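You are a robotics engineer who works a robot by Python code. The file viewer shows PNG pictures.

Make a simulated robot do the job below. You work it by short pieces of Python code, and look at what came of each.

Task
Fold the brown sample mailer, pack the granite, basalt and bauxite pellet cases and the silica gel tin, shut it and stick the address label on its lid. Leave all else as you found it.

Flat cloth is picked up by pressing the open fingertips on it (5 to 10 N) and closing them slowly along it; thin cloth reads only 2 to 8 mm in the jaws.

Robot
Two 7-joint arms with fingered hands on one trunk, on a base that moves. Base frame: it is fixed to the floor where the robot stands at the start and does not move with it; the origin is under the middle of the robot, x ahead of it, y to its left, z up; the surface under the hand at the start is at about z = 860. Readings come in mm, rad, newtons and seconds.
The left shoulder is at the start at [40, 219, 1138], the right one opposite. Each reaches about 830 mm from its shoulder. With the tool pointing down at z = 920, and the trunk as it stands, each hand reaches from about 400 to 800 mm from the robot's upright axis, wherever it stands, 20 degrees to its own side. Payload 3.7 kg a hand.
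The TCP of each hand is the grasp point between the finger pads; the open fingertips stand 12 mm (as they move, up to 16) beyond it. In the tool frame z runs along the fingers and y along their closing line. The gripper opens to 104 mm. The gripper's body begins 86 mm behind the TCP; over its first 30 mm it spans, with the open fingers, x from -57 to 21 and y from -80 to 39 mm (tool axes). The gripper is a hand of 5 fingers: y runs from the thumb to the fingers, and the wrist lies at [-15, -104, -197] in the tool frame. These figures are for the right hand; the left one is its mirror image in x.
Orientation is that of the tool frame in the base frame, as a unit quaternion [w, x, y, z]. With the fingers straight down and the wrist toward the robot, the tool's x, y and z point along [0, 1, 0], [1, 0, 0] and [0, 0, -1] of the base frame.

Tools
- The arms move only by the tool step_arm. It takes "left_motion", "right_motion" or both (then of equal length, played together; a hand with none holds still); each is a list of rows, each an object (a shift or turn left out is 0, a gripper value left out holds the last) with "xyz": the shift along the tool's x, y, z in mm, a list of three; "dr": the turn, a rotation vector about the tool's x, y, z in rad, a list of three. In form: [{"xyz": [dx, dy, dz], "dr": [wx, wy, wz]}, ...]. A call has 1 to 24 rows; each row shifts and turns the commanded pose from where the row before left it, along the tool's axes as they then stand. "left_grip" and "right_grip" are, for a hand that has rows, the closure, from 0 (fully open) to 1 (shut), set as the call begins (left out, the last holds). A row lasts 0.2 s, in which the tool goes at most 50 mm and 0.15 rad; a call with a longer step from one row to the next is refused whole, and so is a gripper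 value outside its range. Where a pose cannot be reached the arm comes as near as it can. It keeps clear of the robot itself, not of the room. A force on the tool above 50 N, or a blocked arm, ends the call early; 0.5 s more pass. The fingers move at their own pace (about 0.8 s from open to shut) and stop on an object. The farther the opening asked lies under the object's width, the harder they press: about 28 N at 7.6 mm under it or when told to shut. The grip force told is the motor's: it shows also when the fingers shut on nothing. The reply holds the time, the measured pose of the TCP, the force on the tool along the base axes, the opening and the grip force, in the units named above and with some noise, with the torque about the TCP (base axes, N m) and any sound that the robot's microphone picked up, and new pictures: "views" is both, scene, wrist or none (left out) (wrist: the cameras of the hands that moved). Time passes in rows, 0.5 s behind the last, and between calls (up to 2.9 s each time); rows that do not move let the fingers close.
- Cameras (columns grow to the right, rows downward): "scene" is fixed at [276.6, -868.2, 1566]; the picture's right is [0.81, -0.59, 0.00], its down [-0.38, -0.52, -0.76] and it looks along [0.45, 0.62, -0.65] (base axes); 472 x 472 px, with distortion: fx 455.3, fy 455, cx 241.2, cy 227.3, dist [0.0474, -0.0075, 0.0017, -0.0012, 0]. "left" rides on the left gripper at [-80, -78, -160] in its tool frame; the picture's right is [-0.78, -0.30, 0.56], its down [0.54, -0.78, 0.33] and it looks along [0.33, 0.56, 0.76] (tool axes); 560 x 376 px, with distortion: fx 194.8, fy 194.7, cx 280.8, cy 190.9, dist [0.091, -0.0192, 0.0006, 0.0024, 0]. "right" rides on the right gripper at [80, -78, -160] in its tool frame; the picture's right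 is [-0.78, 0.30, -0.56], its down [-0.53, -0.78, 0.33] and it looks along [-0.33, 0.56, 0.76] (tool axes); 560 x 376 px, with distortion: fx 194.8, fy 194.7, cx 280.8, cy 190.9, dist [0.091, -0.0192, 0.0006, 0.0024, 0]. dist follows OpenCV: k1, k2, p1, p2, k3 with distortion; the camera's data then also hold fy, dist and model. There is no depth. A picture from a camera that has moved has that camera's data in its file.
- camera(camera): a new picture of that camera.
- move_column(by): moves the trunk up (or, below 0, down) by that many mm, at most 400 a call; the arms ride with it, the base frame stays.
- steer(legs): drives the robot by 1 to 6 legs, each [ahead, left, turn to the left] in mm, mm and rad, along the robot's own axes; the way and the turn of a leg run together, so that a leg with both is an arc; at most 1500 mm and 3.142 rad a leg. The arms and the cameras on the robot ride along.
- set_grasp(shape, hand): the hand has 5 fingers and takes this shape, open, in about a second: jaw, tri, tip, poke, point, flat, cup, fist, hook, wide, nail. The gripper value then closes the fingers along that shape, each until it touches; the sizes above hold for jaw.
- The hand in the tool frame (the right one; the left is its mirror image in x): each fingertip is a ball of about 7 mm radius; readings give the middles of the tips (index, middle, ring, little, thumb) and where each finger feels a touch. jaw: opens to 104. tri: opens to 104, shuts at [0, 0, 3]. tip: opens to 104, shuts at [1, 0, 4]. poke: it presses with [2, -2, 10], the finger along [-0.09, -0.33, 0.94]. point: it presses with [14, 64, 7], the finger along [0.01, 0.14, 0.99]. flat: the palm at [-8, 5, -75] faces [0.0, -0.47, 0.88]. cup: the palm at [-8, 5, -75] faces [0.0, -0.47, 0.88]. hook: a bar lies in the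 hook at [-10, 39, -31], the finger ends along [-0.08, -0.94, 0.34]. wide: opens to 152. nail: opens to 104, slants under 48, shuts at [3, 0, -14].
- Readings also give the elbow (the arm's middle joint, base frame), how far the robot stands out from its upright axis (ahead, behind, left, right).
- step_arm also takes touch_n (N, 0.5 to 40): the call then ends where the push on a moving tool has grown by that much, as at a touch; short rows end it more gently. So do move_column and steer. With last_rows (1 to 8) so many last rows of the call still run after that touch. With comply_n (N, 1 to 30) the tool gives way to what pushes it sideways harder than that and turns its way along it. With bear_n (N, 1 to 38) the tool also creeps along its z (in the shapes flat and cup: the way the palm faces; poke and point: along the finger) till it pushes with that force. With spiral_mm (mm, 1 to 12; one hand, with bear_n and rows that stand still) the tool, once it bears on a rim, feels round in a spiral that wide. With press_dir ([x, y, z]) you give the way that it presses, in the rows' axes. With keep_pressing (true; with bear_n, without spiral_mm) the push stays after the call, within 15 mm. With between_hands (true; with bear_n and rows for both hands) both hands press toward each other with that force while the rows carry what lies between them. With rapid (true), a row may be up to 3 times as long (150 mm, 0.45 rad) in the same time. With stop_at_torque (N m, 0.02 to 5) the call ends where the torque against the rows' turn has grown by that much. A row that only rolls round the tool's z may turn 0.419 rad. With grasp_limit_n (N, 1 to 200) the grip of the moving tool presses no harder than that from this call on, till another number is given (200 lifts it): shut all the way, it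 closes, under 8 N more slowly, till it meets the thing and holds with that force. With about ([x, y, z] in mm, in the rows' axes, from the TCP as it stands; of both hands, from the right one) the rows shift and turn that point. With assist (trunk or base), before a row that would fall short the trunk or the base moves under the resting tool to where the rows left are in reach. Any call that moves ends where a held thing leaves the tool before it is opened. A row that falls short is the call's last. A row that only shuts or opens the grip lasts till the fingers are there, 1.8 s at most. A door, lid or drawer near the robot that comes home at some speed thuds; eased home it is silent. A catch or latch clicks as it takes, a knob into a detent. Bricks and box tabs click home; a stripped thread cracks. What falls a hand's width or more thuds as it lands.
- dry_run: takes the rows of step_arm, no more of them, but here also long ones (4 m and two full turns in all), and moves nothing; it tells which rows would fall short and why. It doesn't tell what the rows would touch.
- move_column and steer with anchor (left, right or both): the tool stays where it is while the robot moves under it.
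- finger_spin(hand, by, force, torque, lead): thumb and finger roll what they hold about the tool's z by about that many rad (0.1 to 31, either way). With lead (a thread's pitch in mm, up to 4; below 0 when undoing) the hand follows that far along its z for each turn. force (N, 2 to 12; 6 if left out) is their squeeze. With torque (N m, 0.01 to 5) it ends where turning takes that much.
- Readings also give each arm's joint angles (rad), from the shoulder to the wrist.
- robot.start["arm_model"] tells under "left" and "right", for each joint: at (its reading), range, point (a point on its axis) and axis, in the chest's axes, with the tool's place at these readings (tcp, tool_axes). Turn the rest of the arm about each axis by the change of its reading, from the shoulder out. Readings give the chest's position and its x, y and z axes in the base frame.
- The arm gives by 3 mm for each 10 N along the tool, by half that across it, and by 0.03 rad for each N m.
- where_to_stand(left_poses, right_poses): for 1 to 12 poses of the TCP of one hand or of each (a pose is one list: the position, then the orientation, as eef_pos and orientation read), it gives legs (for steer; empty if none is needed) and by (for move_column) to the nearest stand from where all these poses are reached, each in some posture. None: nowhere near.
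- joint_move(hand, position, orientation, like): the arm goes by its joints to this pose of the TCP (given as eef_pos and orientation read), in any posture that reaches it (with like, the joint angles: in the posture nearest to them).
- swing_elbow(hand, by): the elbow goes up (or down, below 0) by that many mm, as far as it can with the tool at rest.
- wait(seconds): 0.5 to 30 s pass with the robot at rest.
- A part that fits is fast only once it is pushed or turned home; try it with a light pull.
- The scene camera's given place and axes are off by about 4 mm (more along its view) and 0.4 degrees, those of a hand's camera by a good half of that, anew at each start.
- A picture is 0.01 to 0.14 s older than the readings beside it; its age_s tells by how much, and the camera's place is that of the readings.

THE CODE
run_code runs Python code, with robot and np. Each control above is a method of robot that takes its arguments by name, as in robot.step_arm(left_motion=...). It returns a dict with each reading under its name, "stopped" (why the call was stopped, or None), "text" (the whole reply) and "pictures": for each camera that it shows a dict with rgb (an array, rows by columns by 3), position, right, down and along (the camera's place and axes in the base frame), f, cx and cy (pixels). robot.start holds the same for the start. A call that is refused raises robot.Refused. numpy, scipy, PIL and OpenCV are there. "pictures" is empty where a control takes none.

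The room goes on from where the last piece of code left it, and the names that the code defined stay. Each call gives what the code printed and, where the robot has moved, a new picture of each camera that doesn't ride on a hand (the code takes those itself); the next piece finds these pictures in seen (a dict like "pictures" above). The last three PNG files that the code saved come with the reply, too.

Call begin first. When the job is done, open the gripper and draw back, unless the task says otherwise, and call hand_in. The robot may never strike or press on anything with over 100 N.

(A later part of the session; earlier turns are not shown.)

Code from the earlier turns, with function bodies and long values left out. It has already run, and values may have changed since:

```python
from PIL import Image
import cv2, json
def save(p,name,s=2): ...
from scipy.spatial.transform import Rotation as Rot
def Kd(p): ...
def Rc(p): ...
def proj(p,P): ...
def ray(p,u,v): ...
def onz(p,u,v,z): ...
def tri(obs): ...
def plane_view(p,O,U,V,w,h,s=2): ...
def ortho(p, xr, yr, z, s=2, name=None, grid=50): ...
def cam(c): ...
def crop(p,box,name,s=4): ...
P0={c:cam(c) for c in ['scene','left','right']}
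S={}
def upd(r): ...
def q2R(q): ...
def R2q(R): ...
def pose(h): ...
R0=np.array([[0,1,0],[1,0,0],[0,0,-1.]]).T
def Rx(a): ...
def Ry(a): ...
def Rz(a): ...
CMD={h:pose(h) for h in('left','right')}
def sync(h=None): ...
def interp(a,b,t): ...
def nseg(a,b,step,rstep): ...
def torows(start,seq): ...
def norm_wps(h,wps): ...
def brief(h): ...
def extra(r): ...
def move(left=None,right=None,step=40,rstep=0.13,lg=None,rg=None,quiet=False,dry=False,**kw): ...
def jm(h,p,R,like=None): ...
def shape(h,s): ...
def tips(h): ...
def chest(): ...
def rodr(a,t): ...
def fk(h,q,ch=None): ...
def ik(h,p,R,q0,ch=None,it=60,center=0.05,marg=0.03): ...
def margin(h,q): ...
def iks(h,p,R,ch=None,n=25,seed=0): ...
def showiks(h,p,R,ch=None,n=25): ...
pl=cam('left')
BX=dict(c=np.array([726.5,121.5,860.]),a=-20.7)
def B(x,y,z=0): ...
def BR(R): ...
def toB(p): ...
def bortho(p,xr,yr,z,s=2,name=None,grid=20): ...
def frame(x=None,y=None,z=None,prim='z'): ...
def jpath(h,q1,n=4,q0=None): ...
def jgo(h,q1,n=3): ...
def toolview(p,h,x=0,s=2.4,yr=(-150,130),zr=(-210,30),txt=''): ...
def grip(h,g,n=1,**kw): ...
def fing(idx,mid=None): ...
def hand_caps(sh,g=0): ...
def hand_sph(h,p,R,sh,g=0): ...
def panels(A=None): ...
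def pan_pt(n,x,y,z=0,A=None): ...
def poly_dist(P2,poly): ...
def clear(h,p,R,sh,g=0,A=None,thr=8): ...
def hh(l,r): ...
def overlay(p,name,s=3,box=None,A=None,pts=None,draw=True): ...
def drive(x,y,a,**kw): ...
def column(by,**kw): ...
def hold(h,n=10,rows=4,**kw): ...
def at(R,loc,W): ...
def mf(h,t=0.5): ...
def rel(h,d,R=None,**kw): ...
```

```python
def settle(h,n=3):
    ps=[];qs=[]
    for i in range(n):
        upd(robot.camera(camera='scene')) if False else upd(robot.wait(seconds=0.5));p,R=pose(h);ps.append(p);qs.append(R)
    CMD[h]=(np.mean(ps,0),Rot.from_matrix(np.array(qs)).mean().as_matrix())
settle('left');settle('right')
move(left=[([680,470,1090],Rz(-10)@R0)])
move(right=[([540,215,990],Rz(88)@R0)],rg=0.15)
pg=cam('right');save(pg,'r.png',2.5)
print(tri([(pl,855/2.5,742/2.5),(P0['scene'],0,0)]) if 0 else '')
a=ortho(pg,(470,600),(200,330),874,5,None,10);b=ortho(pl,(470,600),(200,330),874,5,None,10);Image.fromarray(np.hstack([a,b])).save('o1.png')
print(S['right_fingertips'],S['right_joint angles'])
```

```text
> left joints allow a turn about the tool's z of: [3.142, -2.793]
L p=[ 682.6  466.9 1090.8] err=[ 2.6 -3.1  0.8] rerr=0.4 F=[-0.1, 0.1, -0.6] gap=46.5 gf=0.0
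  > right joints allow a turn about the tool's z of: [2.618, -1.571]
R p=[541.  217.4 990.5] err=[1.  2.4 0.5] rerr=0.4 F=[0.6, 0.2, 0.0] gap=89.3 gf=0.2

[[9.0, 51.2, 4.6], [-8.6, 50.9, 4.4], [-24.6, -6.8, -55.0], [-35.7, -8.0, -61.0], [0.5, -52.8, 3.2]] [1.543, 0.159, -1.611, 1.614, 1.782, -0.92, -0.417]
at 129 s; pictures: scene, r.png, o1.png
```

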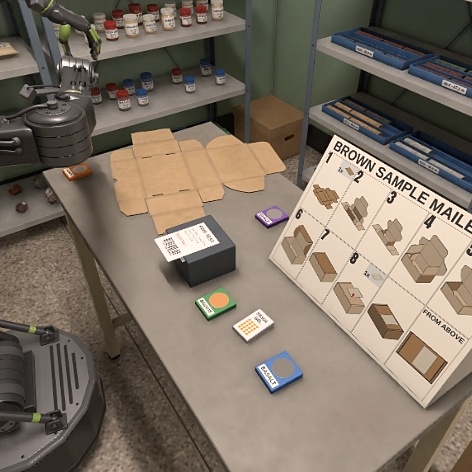

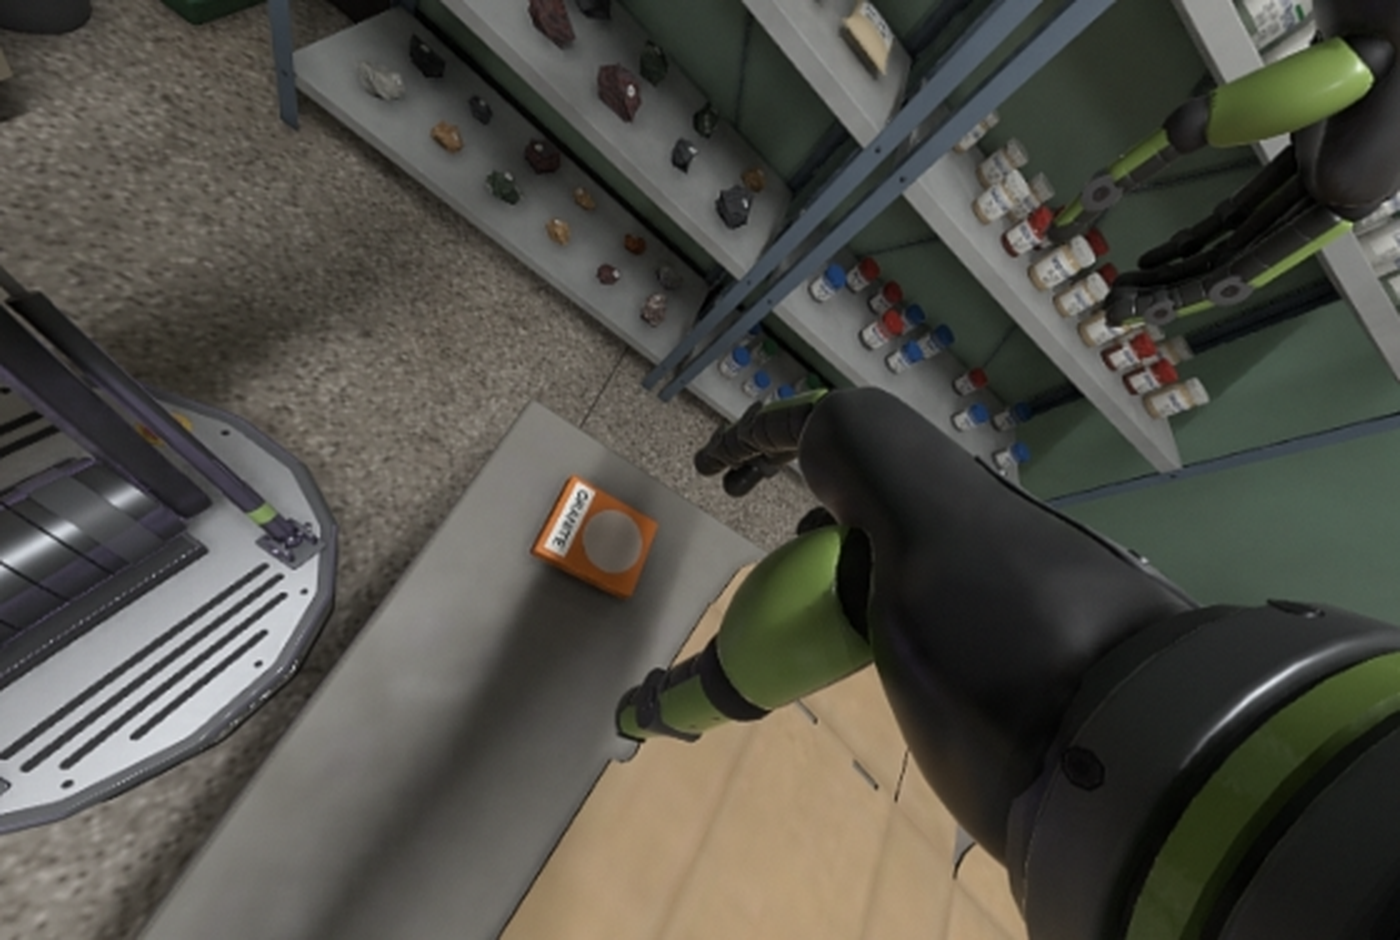

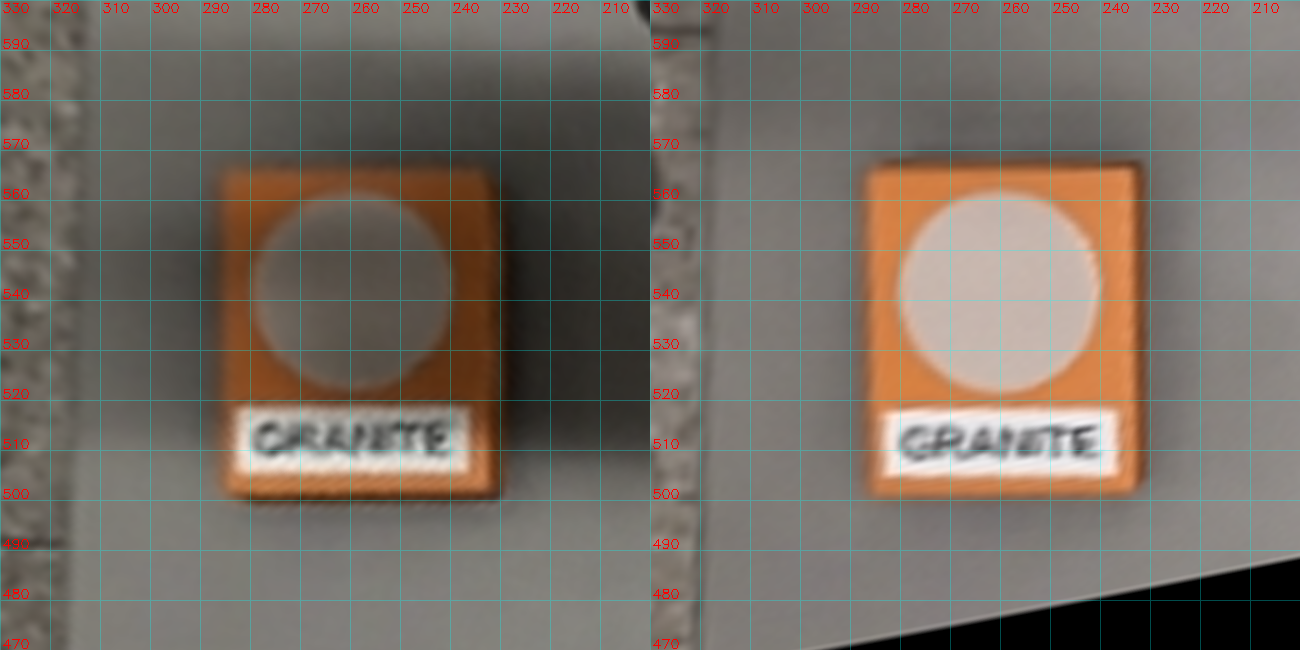

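```python
Rg=Rz(90.5)@R0
move(right=[([534,260,930],Rg),([534,260,895],Rg)],rg=0.28)
move(right=[([534,260,873.5],Rg)],step=3,touch_n=3)
r=grip('right',1,5,grasp_limit_n=10);print(extra(r),brief('right'))
move(right=[([534,260,890],Rg)],step=8)
move(right=[([534,260,960],Rg)],step=25)
save(cam('right'),'r.png',2)
move(right=[([500,100,990],Rz(60)@R0),([495,-320,990],Rz(0)@R0),([495,-330,880],Rz(0)@R0)],dry=True)
```

```text
> right joints allow a turn about the tool's z of: [2.094, -1.047]
R p=[535.6 262.  892.2] err=[ 1.6  2.  -2.8] rerr=0.4 F=[0.3, -0.5, 0.3] gap=74.9 gf=0.2
  > right joints allow a turn about the tool's z of: [2.094, -1.047]
R p=[534.6 261.1 873. ] err=[ 0.6  1.1 -0.5] rerr=0.4 F=[-0.2, -0.2, -0.3] gap=74.7 gf=0.0
['right_touch: [[8.8, 26.6, 3.2], [-9.2, 25.5, 4.6], -, -, [-0.8, -28.9, 3.2]]', "right joints allow a turn about the tool's z of: [2.094, -1.047]"] R p=[534.6 261.  873.1] err=[ 0.6  1.  -0.4] rerr=0.4 F=[0.1, 0.0, 0.2] gap=48.7 gf=10.0
  > right_touch: [[9.1, 26.4, 2.9], [-8.9, 24.4, 3.7], -, -, [0.1, -28.5, 3.4]] | right joints allow a turn about the tool's z of: [2.094, -1.047]
R p=[535.9 260.4 891.3] err=[1.9 0.4 1.3] rerr=0.5 F=[-0.8, -0.5, -1.6] gap=48.7 gf=10.0
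  > right_touch: [[9.7, 25.9, 3.8], [-8.8, 25.4, 3.5], -, -, [-0.4, -28.4, 2.5]] | right joints allow a turn about the tool's z of: [2.269, -1.047]
R p=[534.6 259.6 959.9] err=[ 0.6 -0.4 -0.1] rerr=0.5 F=[-0.2, -0.4, -0.4] gap=48.7 gf=10.0
every row is in reach
right fingertips at the last pose, as now bent (base frame): [[525.0, -321.0, 877.0], [525.0, -339.0, 877.0], [491.0, -355.0, 947.0], [490.0, -367.0, 952.0], [461.0, -330.0, 877.0]]
at 136 s; pictures: scene, r.png
```

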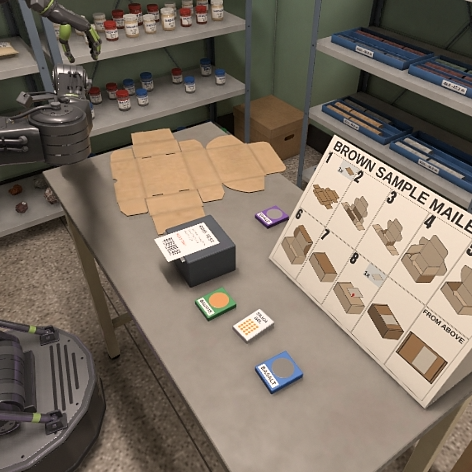

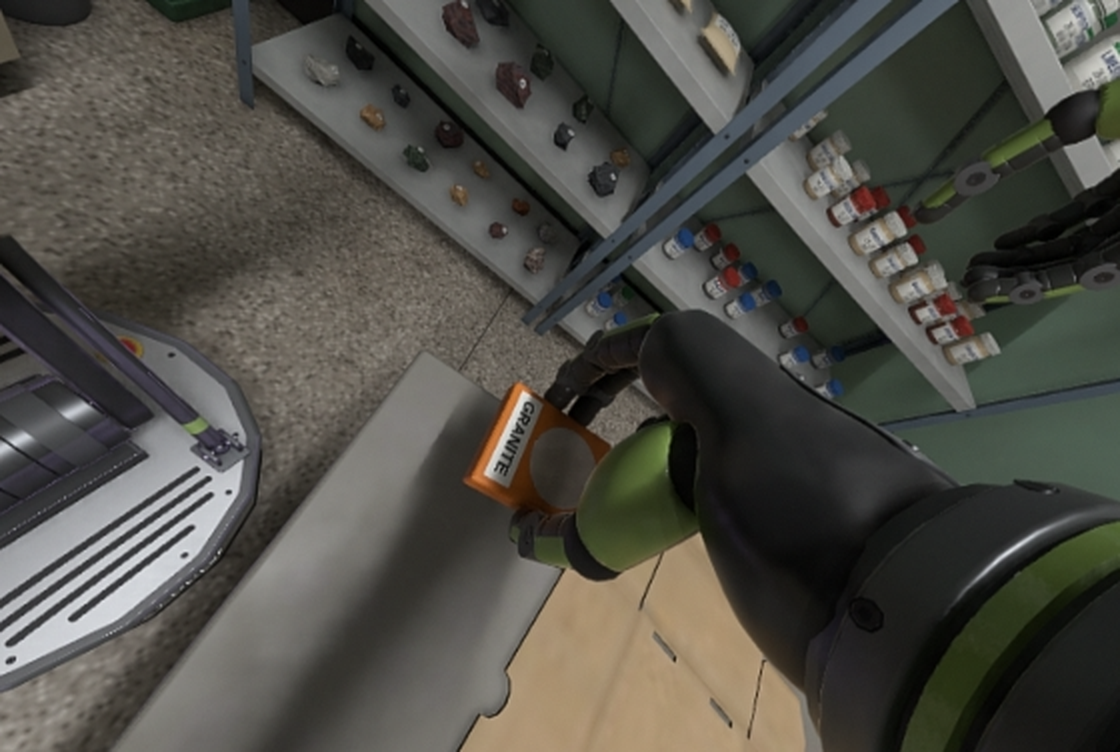

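```python
move(right=[([490,100,1010],Rz(60)@R0),([480,-355,1010],R0),([483,-355,890],R0)],step=35)
move(right=[([483,-355,868],R0)],step=2.5,touch_n=3)
r=grip('right',0.32,4);print(extra(r),brief('right'))
move(right=[([483,-355,900],R0)],step=10);move(right=[([480,-350,1010],R0)])
pgr=cam('right');save(pgr,'r.png',2)
```

```text
> right_touch: [[9.0, 25.9, 4.2], [-9.3, 24.3, 4.3], -, -, [-1.0, -29.4, 2.8]] | right joints allow a turn about the tool's z of: [0.0, 0.0]
R p=[ 484.2 -353.9  889.5] err=[ 1.2  1.1 -0.5] rerr=0.4 F=[0.2, 0.2, -0.8] gap=48.3 gf=10.1
  > right_touch: [[8.3, 25.5, 4.2], [-8.7, 24.6, 3.4], -, -, [0.1, -28.9, 2.5]] | right joints allow a turn about the tool's z of: [0.0, 0.0] | stopped in row 9 (right hand): the force on the tool changed by as much as was asked; the commanded pose now lies on the row's line, as far along as the tool got
  STOP: stopped in row 9 (right hand): the force on the tool changed by as much as was asked; the commanded pose now lies on the row's line, as far along as the tool got
R p=[ 483.6 -354.1  873.5] err=[0. 0. 0.] rerr=0.0 F=[0.0, 0.0, 0.5] gap=47.4 gf=10.2
["right joints allow a turn about the tool's z of: [0.0, 0.0]"] R p=[ 483.4 -354.3  873.3] err=[-0.2 -0.2 -0.2] rerr=0.2 F=[0.0, 0.1, -0.3] gap=70.8 gf=0.1
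  > right joints allow a turn about the tool's z of: [2.967, 0.0]
R p=[ 483.3 -355.1  900.2] err=[ 0.3 -0.1  0.2] rerr=0.4 F=[0.4, -0.4, 0.1] gap=70.8 gf=0.1
  > right joints allow a turn about the tool's z of: [2.967, -2.793]
R p=[ 482.1 -350.1 1010.4] err=[ 2.1 -0.1  0.4] rerr=0.3 F=[0.2, 0.2, 0.4] gap=70.8 gf=0.1
at 149 s; pictures: scene, r.png
```

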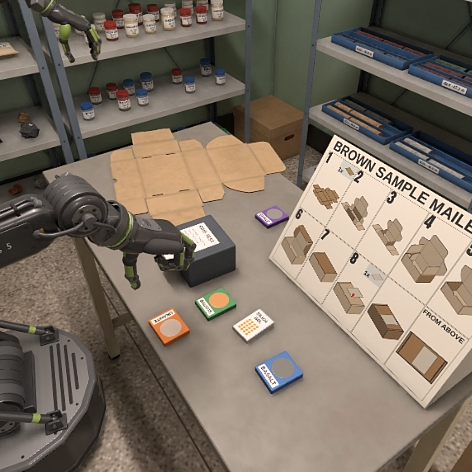

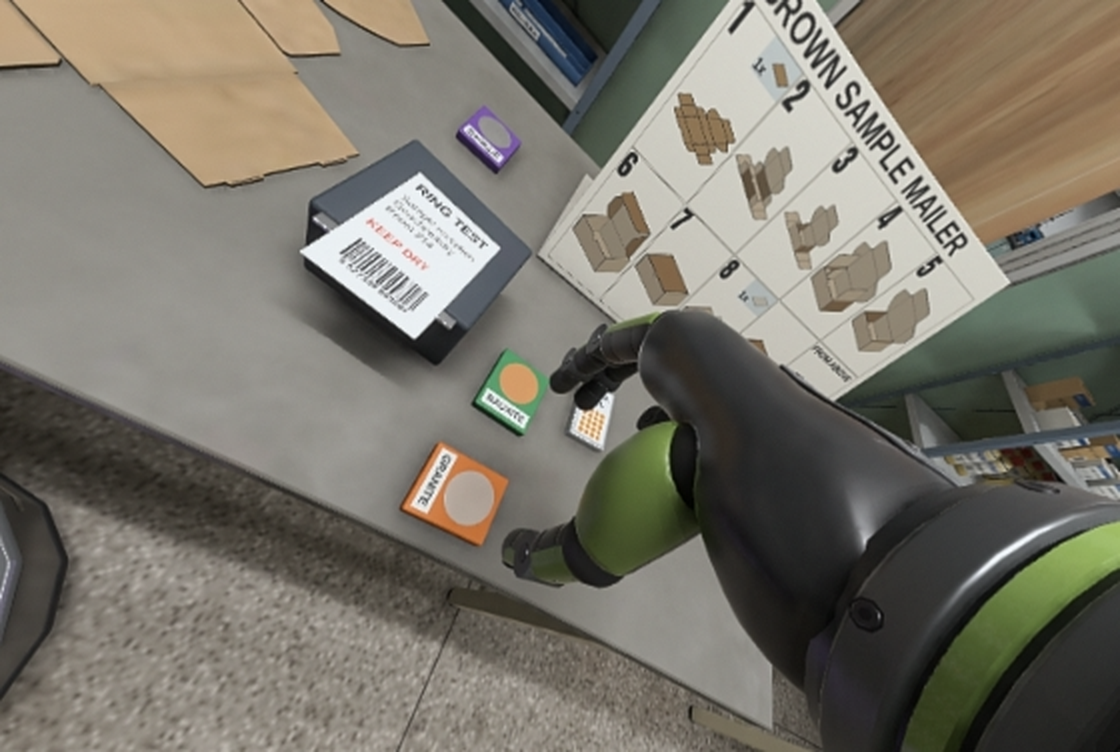

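```python
BX['c']=B(4.5,-1,0);BX['a']=-18.6;BX['c'][2]=861.3
move(right=[([430,-250,1080],Rz(20)@R0)])
RL=BR(Rz(-70)@R0)
print(S['left_joint angles'])
move(left=[(B(20,0,120),RL),(B(20,0,14),RL),([555,245,875],Rz(-70)@R0)],dry=True)
move(left=[(B(20,0,120),RL)],lg=0.1)
p=cam('left');bortho(p,(-180,200),(-280,280),2,2.4,'o1.png')
move(left=[(B(20,0,35),RL)])
move(left=[(B(20,0,5),RL)],step=3,touch_n=3)
print(toB(tips('left')),S['left_joint angles'])
```

```text
> right joints allow a turn about the tool's z of: [2.793, -3.142]
R p=[ 429.7 -252.3 1079.5] err=[-0.3 -2.3 -0.5] rerr=0.3 F=[0.0, 0.7, -0.3] gap=70.8 gf=0.0
[1.412, 1.491, -1.129, 1.951, 1.332, -1.278, 0.546]
every row is in reach
left fingertips at the last pose, as now bent (base frame): [[563.0, 211.0, 870.0], [579.0, 217.0, 870.0], [594.0, 222.0, 874.0], [609.0, 226.0, 886.0], [547.0, 273.0, 871.0]]
  > left joints allow a turn about the tool's z of: [0.524, -2.967]
L p=[748.7 110.8 982.9] err=[ 0.  -2.4  1.6] rerr=0.5 F=[0.1, 0.2, 0.6] gap=94.3 gf=0.0
  > left joints allow a turn about the tool's z of: [0.349, -2.793]
L p=[749.1 109.9 893.6] err=[ 0.4 -3.3 -2.7] rerr=0.4 F=[-1.2, -0.3, 0.7] gap=94.3 gf=0.1
  > left_touch: [-, [6.7, 55.8, 11.3], -, -, -] | left joints allow a turn about the tool's z of: [0.349, -2.793] | stopped in row 9 (left hand): the force on the tool changed by as much as was asked; the commanded pose now lies on the row's line, as far along as the tool got
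  STOP: stopped in row 9 (left hand): the force on the tool changed by as much as was asked; the commanded pose now lies on the row's line, as far along as the tool got
L p=[749.4 110.9 874.9] err=[0. 0. 0.] rerr=0.0 F=[-0.3, -0.3, 1.7] gap=94.4 gf=0.1
[[ 33.46 -55.19   9.26]
 [ 50.25 -49.01  10.17]
 [ 65.86 -42.84  13.97]
 [ 79.67 -38.38  30.76]
 [  3.42  49.43  10.7 ]] [1.187, 0.37, -1.225, 0.911, 1.681, -1.077, -0.958]
at 157 s; pictures: scene, o1.png
```

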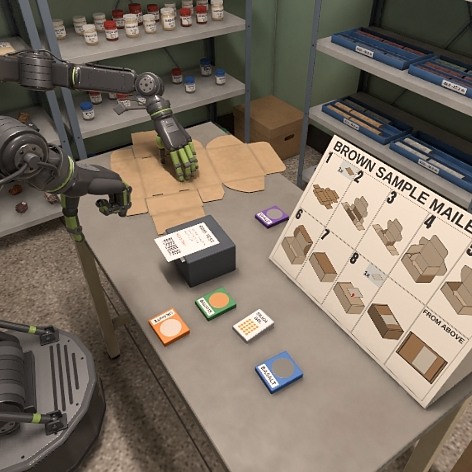

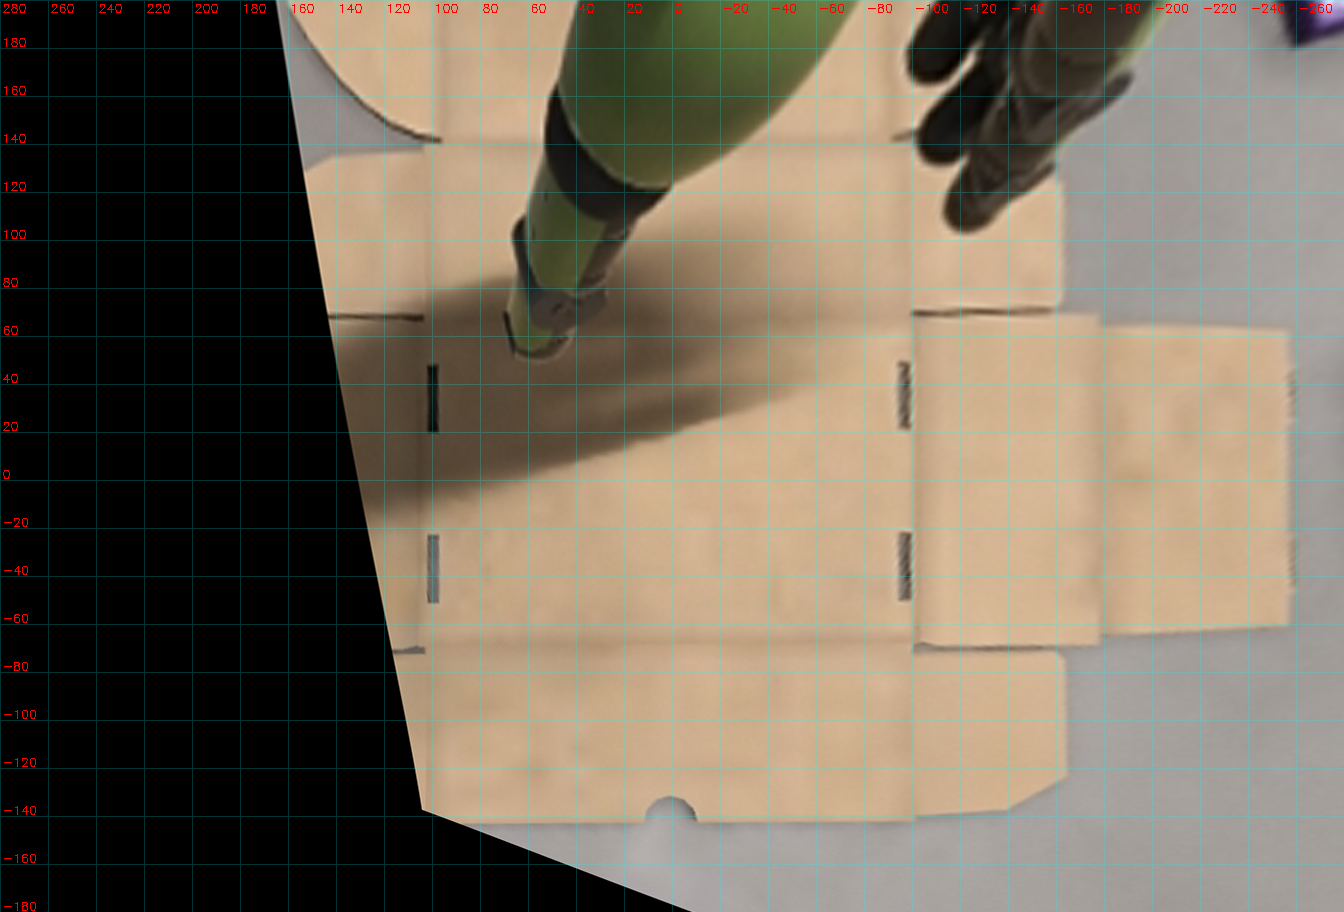

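```python
BX['c']=B(-0.5,1.3,0);BX['a']=-18.4
def slide_target(h,c,a):
    p,R=CMD[h];Q=Rz(a-BX['a']);d=p-BX['c'];return (np.array([c[0],c[1],BX['c'][2]])+Q@d,Q@R)
move(left=[(None,CMD['left'][1]@Rx(-0.8))],quiet=True)
hold('left',6)
w=slide_target('left',[640,180],-10)
move(left=[w],step=8,bear_n=6,keep_pressing=True)
BX['c'][:2]=[640,180];BX['a']=-10
overlay(cam('scene'),'s.png',5,(20,90,300,270));
```

```text
['left_touch: [-, [6.7, 54.4, 11.8], -, -, [0.1, -54.9, 10.3]]', "left joints allow a turn about the tool's z of: [0.349, -2.793]"] L p=[751.2 109.1 873.8] err=[0. 0. 0.] rerr=0.0 F=[-0.2, 2.0, 6.0] gap=93.5 gf=0.1 [-0.12, 0.83, 3.95]
  > left_touch: [-, [8.2, 54.8, 12.2], -, -, [0.3, -54.6, 9.2]] | left joints allow a turn about the tool's z of: [2.443, -3.316]
L p=[665.3 172.2 873.6] err=[0. 0. 0.] rerr=0.0 F=[2.2, -0.6, 5.4] gap=93.5 gf=0.0
at 162 s; pictures: scene, s.png
```

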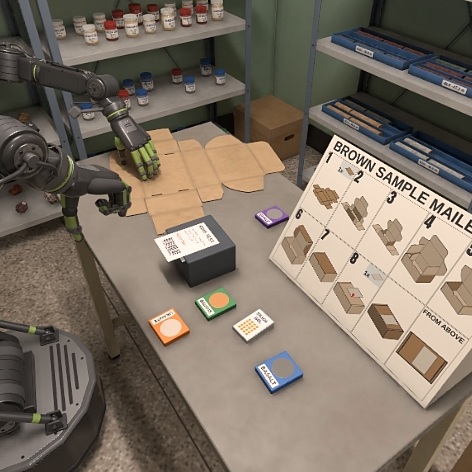

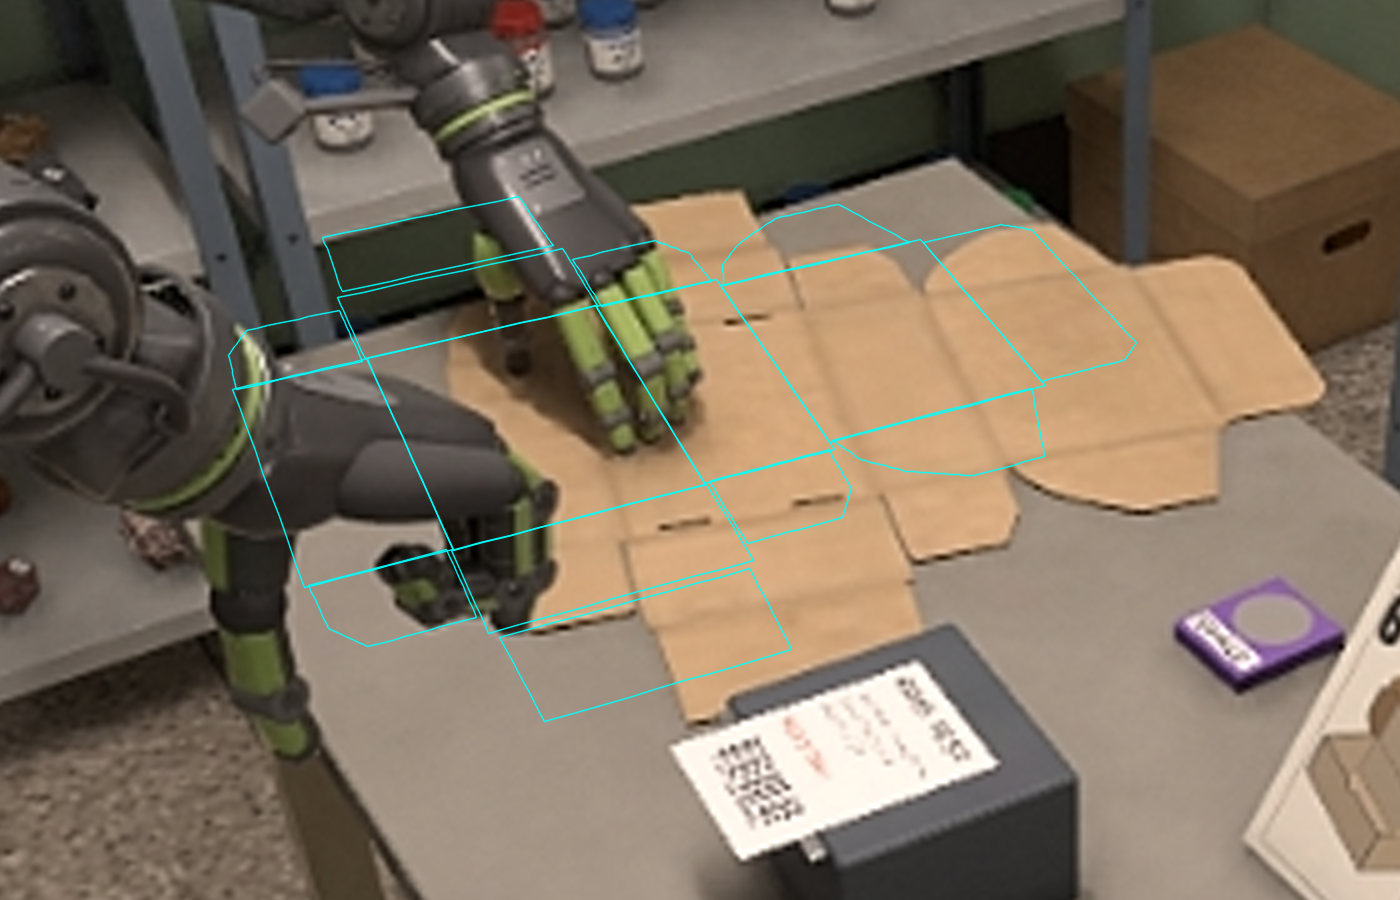

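```python
BX['c'][:2]=B(0,0)[:2]*0+[731.2,120.6];BX['a']=-18.4
rel('left',[0,0,70],step=20);settle('left')
shape('left','flat');grip('left',0)
FD=np.array([0,0.768,0.640])
def flatR(yaw,pitch,roll=0):
    # fingers head along yaw, pitch = deg below horizontal, roll about the fingers
    return Rz(yaw)@Ry(pitch-39.8)@R0@rodr(FD,np.radians(roll))
MIDL=np.array([10.8,106.1,-18.3]);MIDR=np.array([-10.8,106.1,-18.3])
Rf=flatR(-50,22)
print(S['left_fingertips'])
w=at(Rf,MIDL,B(70,0,9));print(clear('left',*w,'flat',thr=25));showiks('left',*w,n=10)
move(left=[at(Rf,MIDL,B(70,0,80)),at(Rf,MIDL,B(70,0,25))])
move(left=[at(Rf,MIDL,B(70,0,0))],step=3,touch_n=3)
hold('left',6)
p0=cam('scene')
rel('left',[-30,30,0],step=5,bear_n=6,keep_pressing=True,press_dir=[float(x) for x in CMD['left'][1].T@np.array([0,0,-1.])])
overlay(cam('scene'),'s.png',5,(20,90,300,270));
```

```text
> left joints allow a turn about the tool's z of: [2.618, -3.142]
L p=[663.2 171.6 939. ] err=[-2.1 -0.6 -4.6] rerr=0.6 F=[-0.1, 0.0, 0.9] gap=94.2 gf=0.0
[] [[-11.5, 92.8, -19.7], [11.3, 104.4, -16.6], [31.6, 91.8, -17.0], [53.4, 72.2, -30.7], [-48.2, 52.3, -45.8]]
[[-10.7, 92.7, -20.8], [11.6, 106.8, -19.3], [33.3, 98.6, -24.0], [53.9, 73.9, -33.0], [-40.7, 57.2, -46.9]]
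{'base': ('mid2', 0.3), 'F': ('th0', 17.6), 'Bk': ('mid2', -0.3), 'table': ('mid2', 1.7)}
[ 0.34 -0.07  0.15  1.51  0.56 -1.15 -0.83] m0.33 elbow [351. 329. 917.] wrist [637. 297. 976.]
[ 0.33 -0.    0.07  1.51 -2.54  1.11  2.38] m0.32 elbow [354. 347. 916.] wrist [637. 297. 976.]
[ 1.49  0.65 -2.26  1.51 -0.46 -0.25  2.17] m0.31 elbow [ 531.  487. 1174.] wrist [637. 297. 976.]
[ 0.89  0.75 -1.32  1.51 -2.35  0.38 -2.78] m0.22 elbow [ 472.  526. 1058.] wrist [637. 297. 976.]
[ 1.23  0.75 -1.84  1.51 -2.82  0.23 -2.01] m0.04 elbow [ 507.  516. 1122.] wrist [637. 297. 976.]
  > left joints allow a turn about the tool's z of: [0.175, -3.665]
L p=[727.4 165.2 835.5] err=[-0.6  0.5 -0.9] rerr=0.3 F=[0.0, -0.6, 0.2] gap=0.2 gf=0.1
  > left_touch: [-, [11.2, 105.2, -13.9], -, -, -] | left joints allow a turn about the tool's z of: [0.175, -3.665] | stopped in row 9 (left hand): the force on the tool changed by as much as was asked; the commanded pose now lies on the row's line, as far along as the tool got
  STOP: stopped in row 9 (left hand): the force on the tool changed by as much as was asked; the commanded pose now lies on the row's line, as far along as the tool got
L p=[728.9 165.5 816.9] err=[0. 0. 0.] rerr=0.0 F=[-0.2, 0.1, 0.8] gap=96.2 gf=0.0
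['left_touch: [[-12.2, 95.0, -20.5], [11.3, 105.7, -15.1], [32.9, 95.8, -18.5], -, -]', "left joints allow a turn about the tool's z of: [0.0, -3.665]"] L p=[728.3 166.9 813.7] err=[0. 0. 0.] rerr=0.0 F=[0.5, 0.1, 4.2] gap=0.1 gf=0.1 [0.42, 0.32, 2.86]
  > left_touch: [[-12.0, 94.3, -19.0], [10.4, 105.4, -15.8], [33.2, 95.8, -18.5], -, -] | left joints allow a turn about the tool's z of: [0.0, -3.84]
L p=[709.5 203.4 813.1] err=[0. 0. 0.] rerr=0.0 F=[-0.2, -2.5, 5.2] gap=0.1 gf=0.0
at 174 s; pictures: scene, s.png
```

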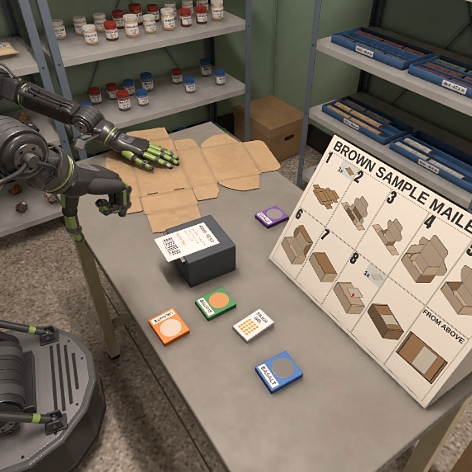

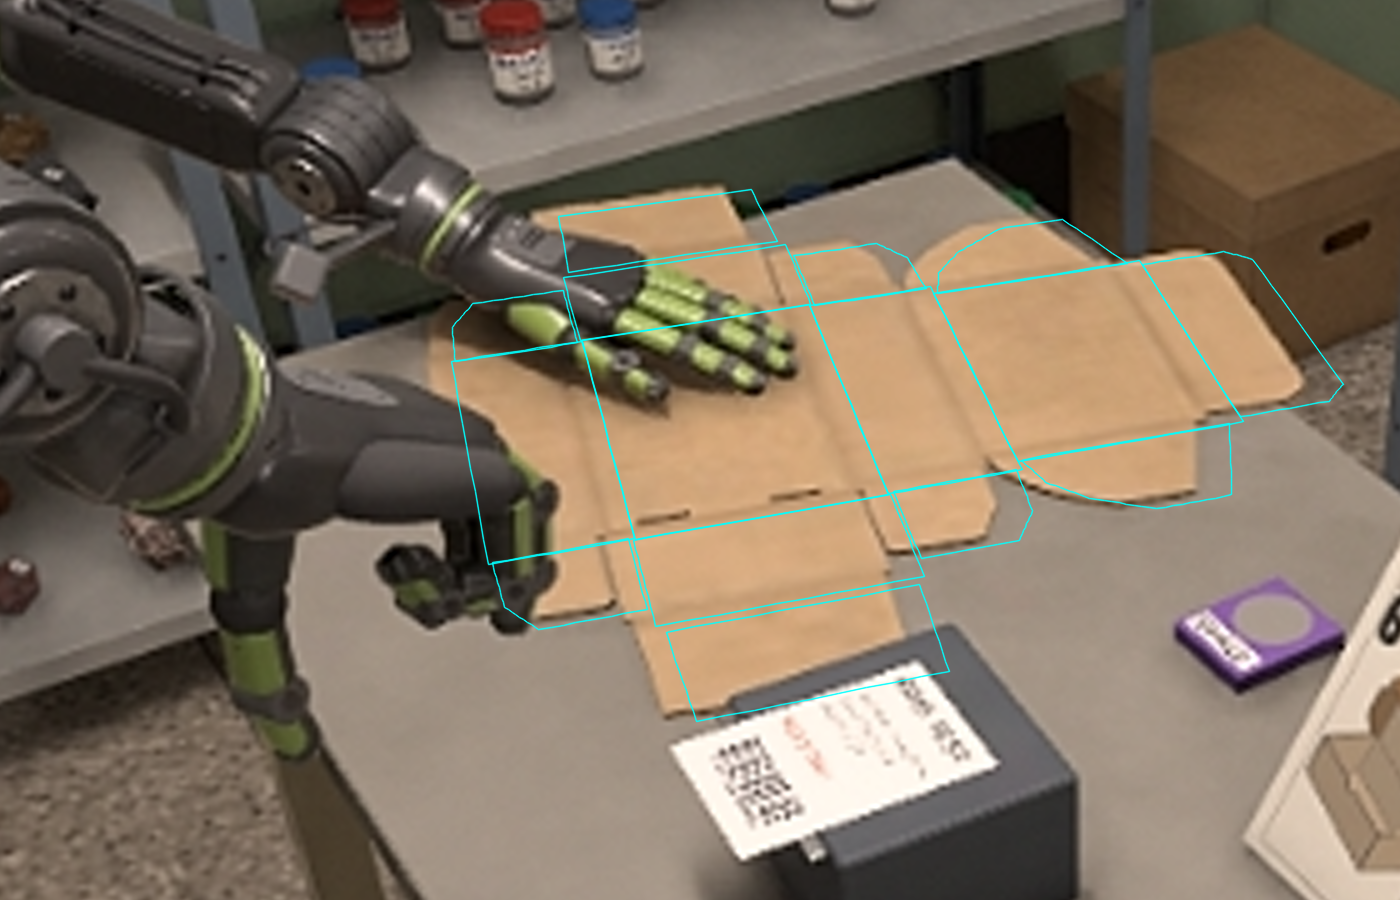

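```python
def dn(h): return [float(x) for x in CMD[h][1].T@np.array([0,0,-1.])]
def cardmask(rgb):
    h=cv2.cvtColor(rgb,cv2.COLOR_RGB2HSV).astype(int);return ((h[...,0]>=9)&(h[...,0]<=22)&(h[...,1]>62)&(h[...,1]<150)&(h[...,2]>120))
from scipy.optimize import minimize,least_squares
def rendermask(p,A=None,s=2):
    H,W=p['rgb'].shape[:2];m=np.zeros((H*s,W*s),np.uint8)
    for n,(T,poly) in panels(A).items():
        Wd=np.array([B(*(T[0]+T[1]@np.array([x,y,1.]))) for x,y in poly]);pts=np.vstack([a+np.linspace(0,1,4)[:,None]*(b-a) for a,b in zip(Wd,np.roll(Wd,-1,0))])
        uv=(proj(p,pts)+.5)*s-.5;uv=uv[uv[:,0]>-5000]
        if len(uv)>2:cv2.fillPoly(m,[(uv*16).round().astype(np.int32)],255,cv2.LINE_AA,4)
    return m
def fitflat(p,guess):
    M=cv2.resize(cardmask(p['rgb']).astype(np.float32),None,fx=2,fy=2);hs=cv2.cvtColor(p['rgb'],cv2.COLOR_RGB2HSV)
    G=cv2.resize(((hs[...,1]<55)&(hs[...,2]>110)).astype(np.float32),None,fx=2,fy=2)
    def f(v):
        BX['c'][:2]=v[:2];BX['a']=v[2]/4;m=rendermask(p).astype(np.float32)/255;return -(m*(M-G)).sum()
    v0=np.array([guess[0],guess[1],guess[2]*4]);r=minimize(f,v0,method='Nelder-Mead',options=dict(initial_simplex=np.vstack([v0,v0+np.eye(3)*15]),xatol=0.2,fatol=1));f(r.x);print(BX)
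fitflat(cam('scene'),[720,138,-18])
a=pose('left')[0]
rel('left',[-40,20,0],step=5,bear_n=14,keep_pressing=True,press_dir=dn('left'))
print(pose('left')[0]-a)
p=cam('scene');fitflat(p,[*BX['c'][:2],BX['a']]);overlay(p,'s.png',5,(20,90,300,270));
```

```text
{'c': array([720.65, 132.9 , 861.3 ]), 'a': np.float64(-18.767171250252705)}
  > left_touch: [[-11.8, 95.0, -21.1], [9.5, 106.2, -16.0], [33.3, 95.9, -20.0], -, -] | left joints allow a turn about the tool's z of: [0.0, -2.793]
L p=[681.2 232.8 810.3] err=[0. 0. 0.] rerr=0.0 F=[2.9, -1.8, 14.2] gap=0.1 gf=0.0
[-28.3  29.4  -2.8]
{'c': array([708.19, 143.2 , 861.3 ]), 'a': np.float64(-18.0534087168464)}
at 176 s; pictures: scene, s.png
```

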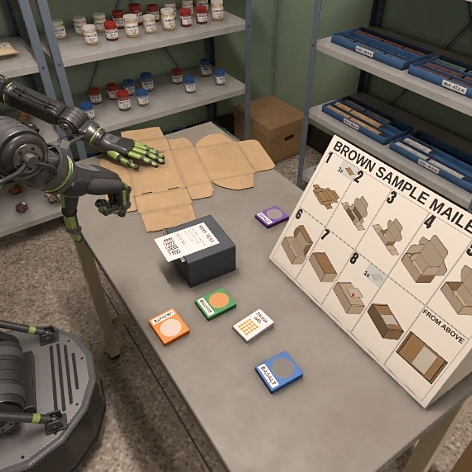

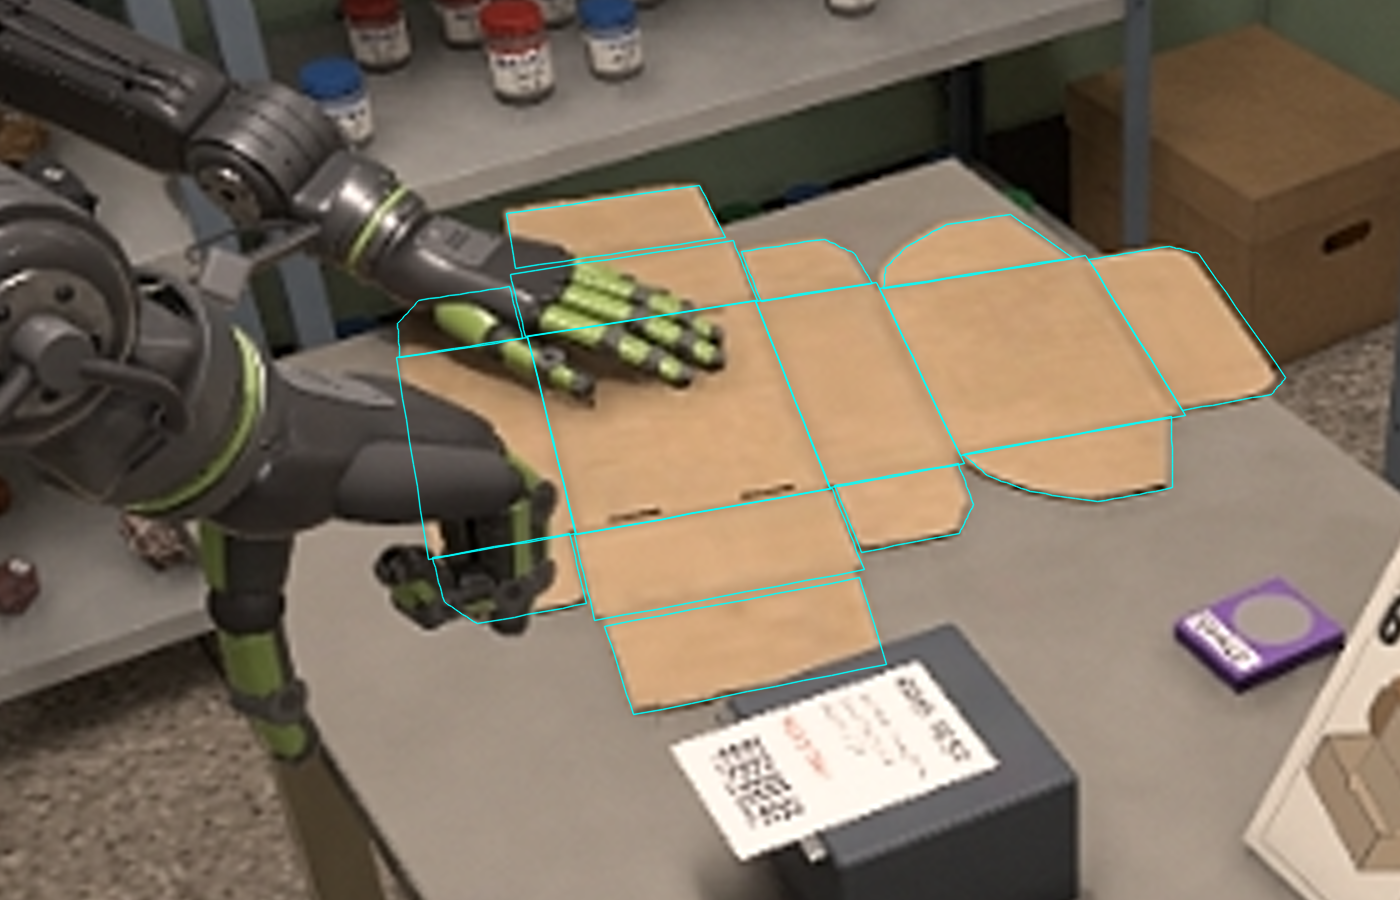

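```python
move(left=[(CMD['left'][0]+[0,0,60],None)],step=15);settle('left')
RL=BR(R0)@Rx(-8)
move(left=[(B(0,228,110),RL)])
shape('left','wide');grip('left',0,3)
print(S['left_fingertips'],S['left_joint angles'])
grip('left',0.18,3);print(S['left_fingertips'],S['left_finger_gap'],toB(tips('left')))
grip('left',0.0,3)
p=cam('left');bortho(p,(-180,200),(-100,300),2,2.8,'o1.png');
```

```text
> left joints allow a turn about the tool's z of: [0.175, -2.443]
L p=[678.5 235.7 859.6] err=[ -2.7   2.9 -10.7] rerr=2.9 F=[-0.5, 0.3, 0.9] gap=0.1 gf=0.0
  > left joints allow a turn about the tool's z of: [2.094, -2.967]
L p=[778.5 359.6 970.1] err=[-0.3 -0.4 -1.2] rerr=0.5 F=[0.3, -0.3, -0.7] gap=0.1 gf=0.1
[] [[-6.2, 83.0, -15.6], [11.1, 84.2, -13.7], [27.9, 84.0, -17.3], [47.0, 76.8, -38.6], [-9.4, -76.2, -8.2]]
[[-6.2, 83.0, -15.6], [11.1, 83.0, -13.0], [26.5, 82.2, -16.8], [46.4, 78.0, -38.2], [0.1, -83.6, -15.7]] [0.915, 1.079, -0.883, 1.723, 0.918, -0.995, 0.543]
[[-6.2, 68.9, -3.2], [11.1, 68.9, -1.1], [27.4, 69.8, -6.2], [42.4, 64.2, -23.8], [-0.3, -70.4, -4.6]] 120.5 [[ 67.43 220.89 121.78]
 [ 67.83 238.18 119.63]
 [ 68.08 254.5  124.74]
 [ 60.12 269.61 141.3 ]
 [-70.62 227.47 103.35]]
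at 186 s; pictures: scene, o1.png
```

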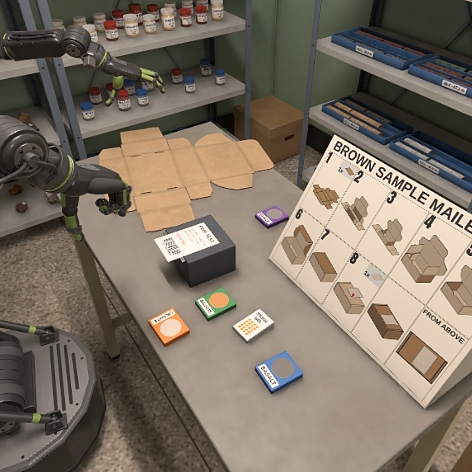

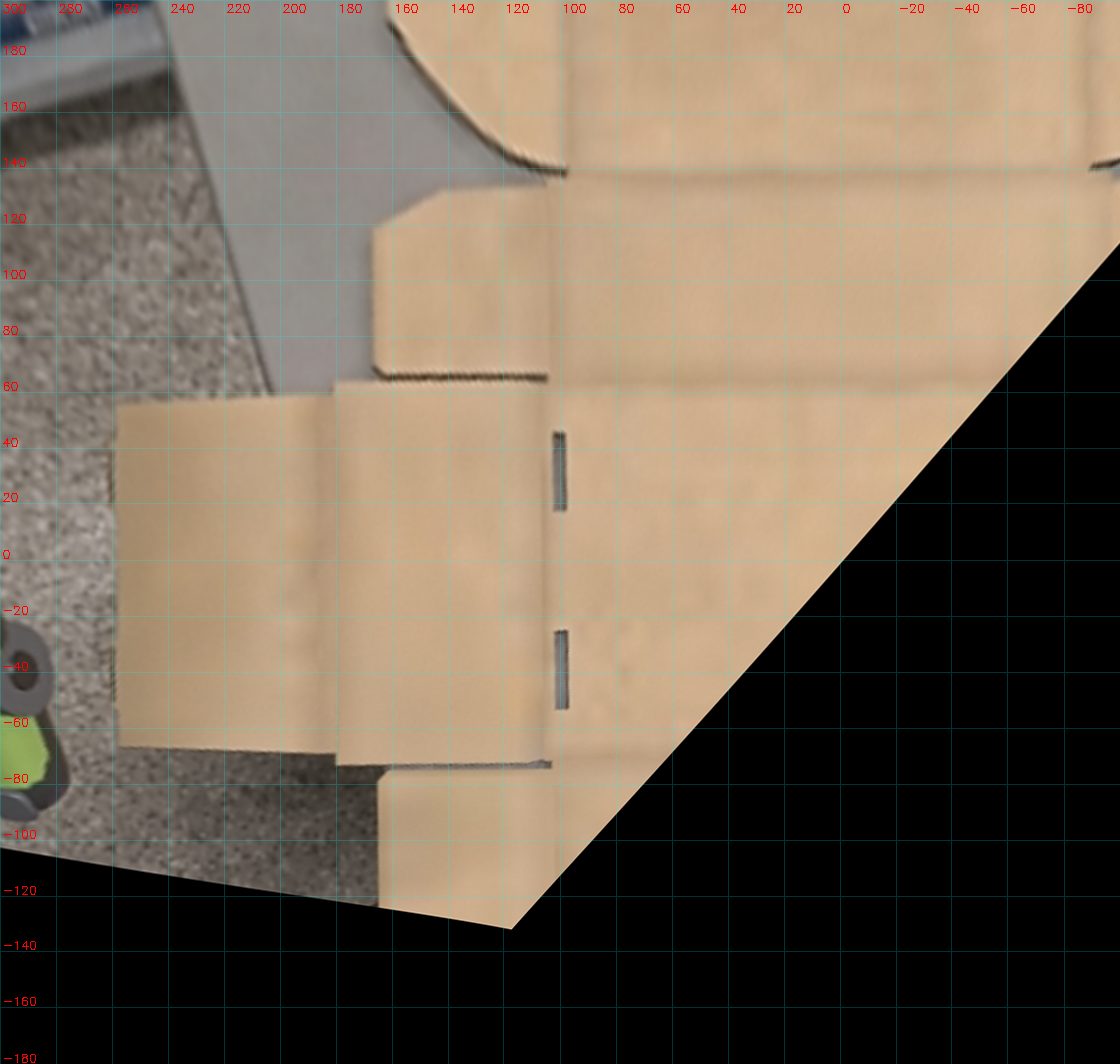

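```python
BX['c']=B(-3.5,2.5,0);BX['a']-=0.4
RL=BR(R0)@Rx(-1)
move(left=[(B(0,230,30),RL)],lg=0.04)
move(left=[(B(0,230,-4.5),RL)],step=5,touch_n=3)
r=grip('left',0.3,8,grasp_limit_n=4);print(extra(r),brief('left'),toB(tips('left')))
save(cam('left'),'l.png',2.5)
```

```text
> left joints allow a turn about the tool's z of: [1.571, -2.443]
L p=[779.  363.1 891.8] err=[ 0.6 -1.7  0.5] rerr=0.2 F=[-0.4, 0.8, 0.1] gap=146.0 gf=0.0
  > left joints allow a turn about the tool's z of: [1.396, -2.443]
L p=[779.8 364.3 857.4] err=[ 1.4 -0.5  0.6] rerr=0.1 F=[-0.1, 0.7, 0.9] gap=146.0 gf=0.1
['left_touch: [[-7.1, 59.0, -3.0], [11.2, 58.4, -0.4], [24.1, 58.2, -1.3], -, [0.1, -64.9, -4.9]]', "left joints allow a turn about the tool's z of: [1.396, -2.443]"] L p=[779.5 364.1 857.7] err=[ 1.1 -0.7  0.9] rerr=0.1 F=[-0.6, 0.4, 2.4] gap=121.4 gf=4.6 [[ 65.72 223.21  -1.68]
 [ 65.91 240.7   -2.1 ]
 [ 63.27 257.1   -1.07]
 [ 57.71 272.82  17.11]
 [-70.43 230.06  -0.45]]
at 193 s; pictures: scene, l.png
```

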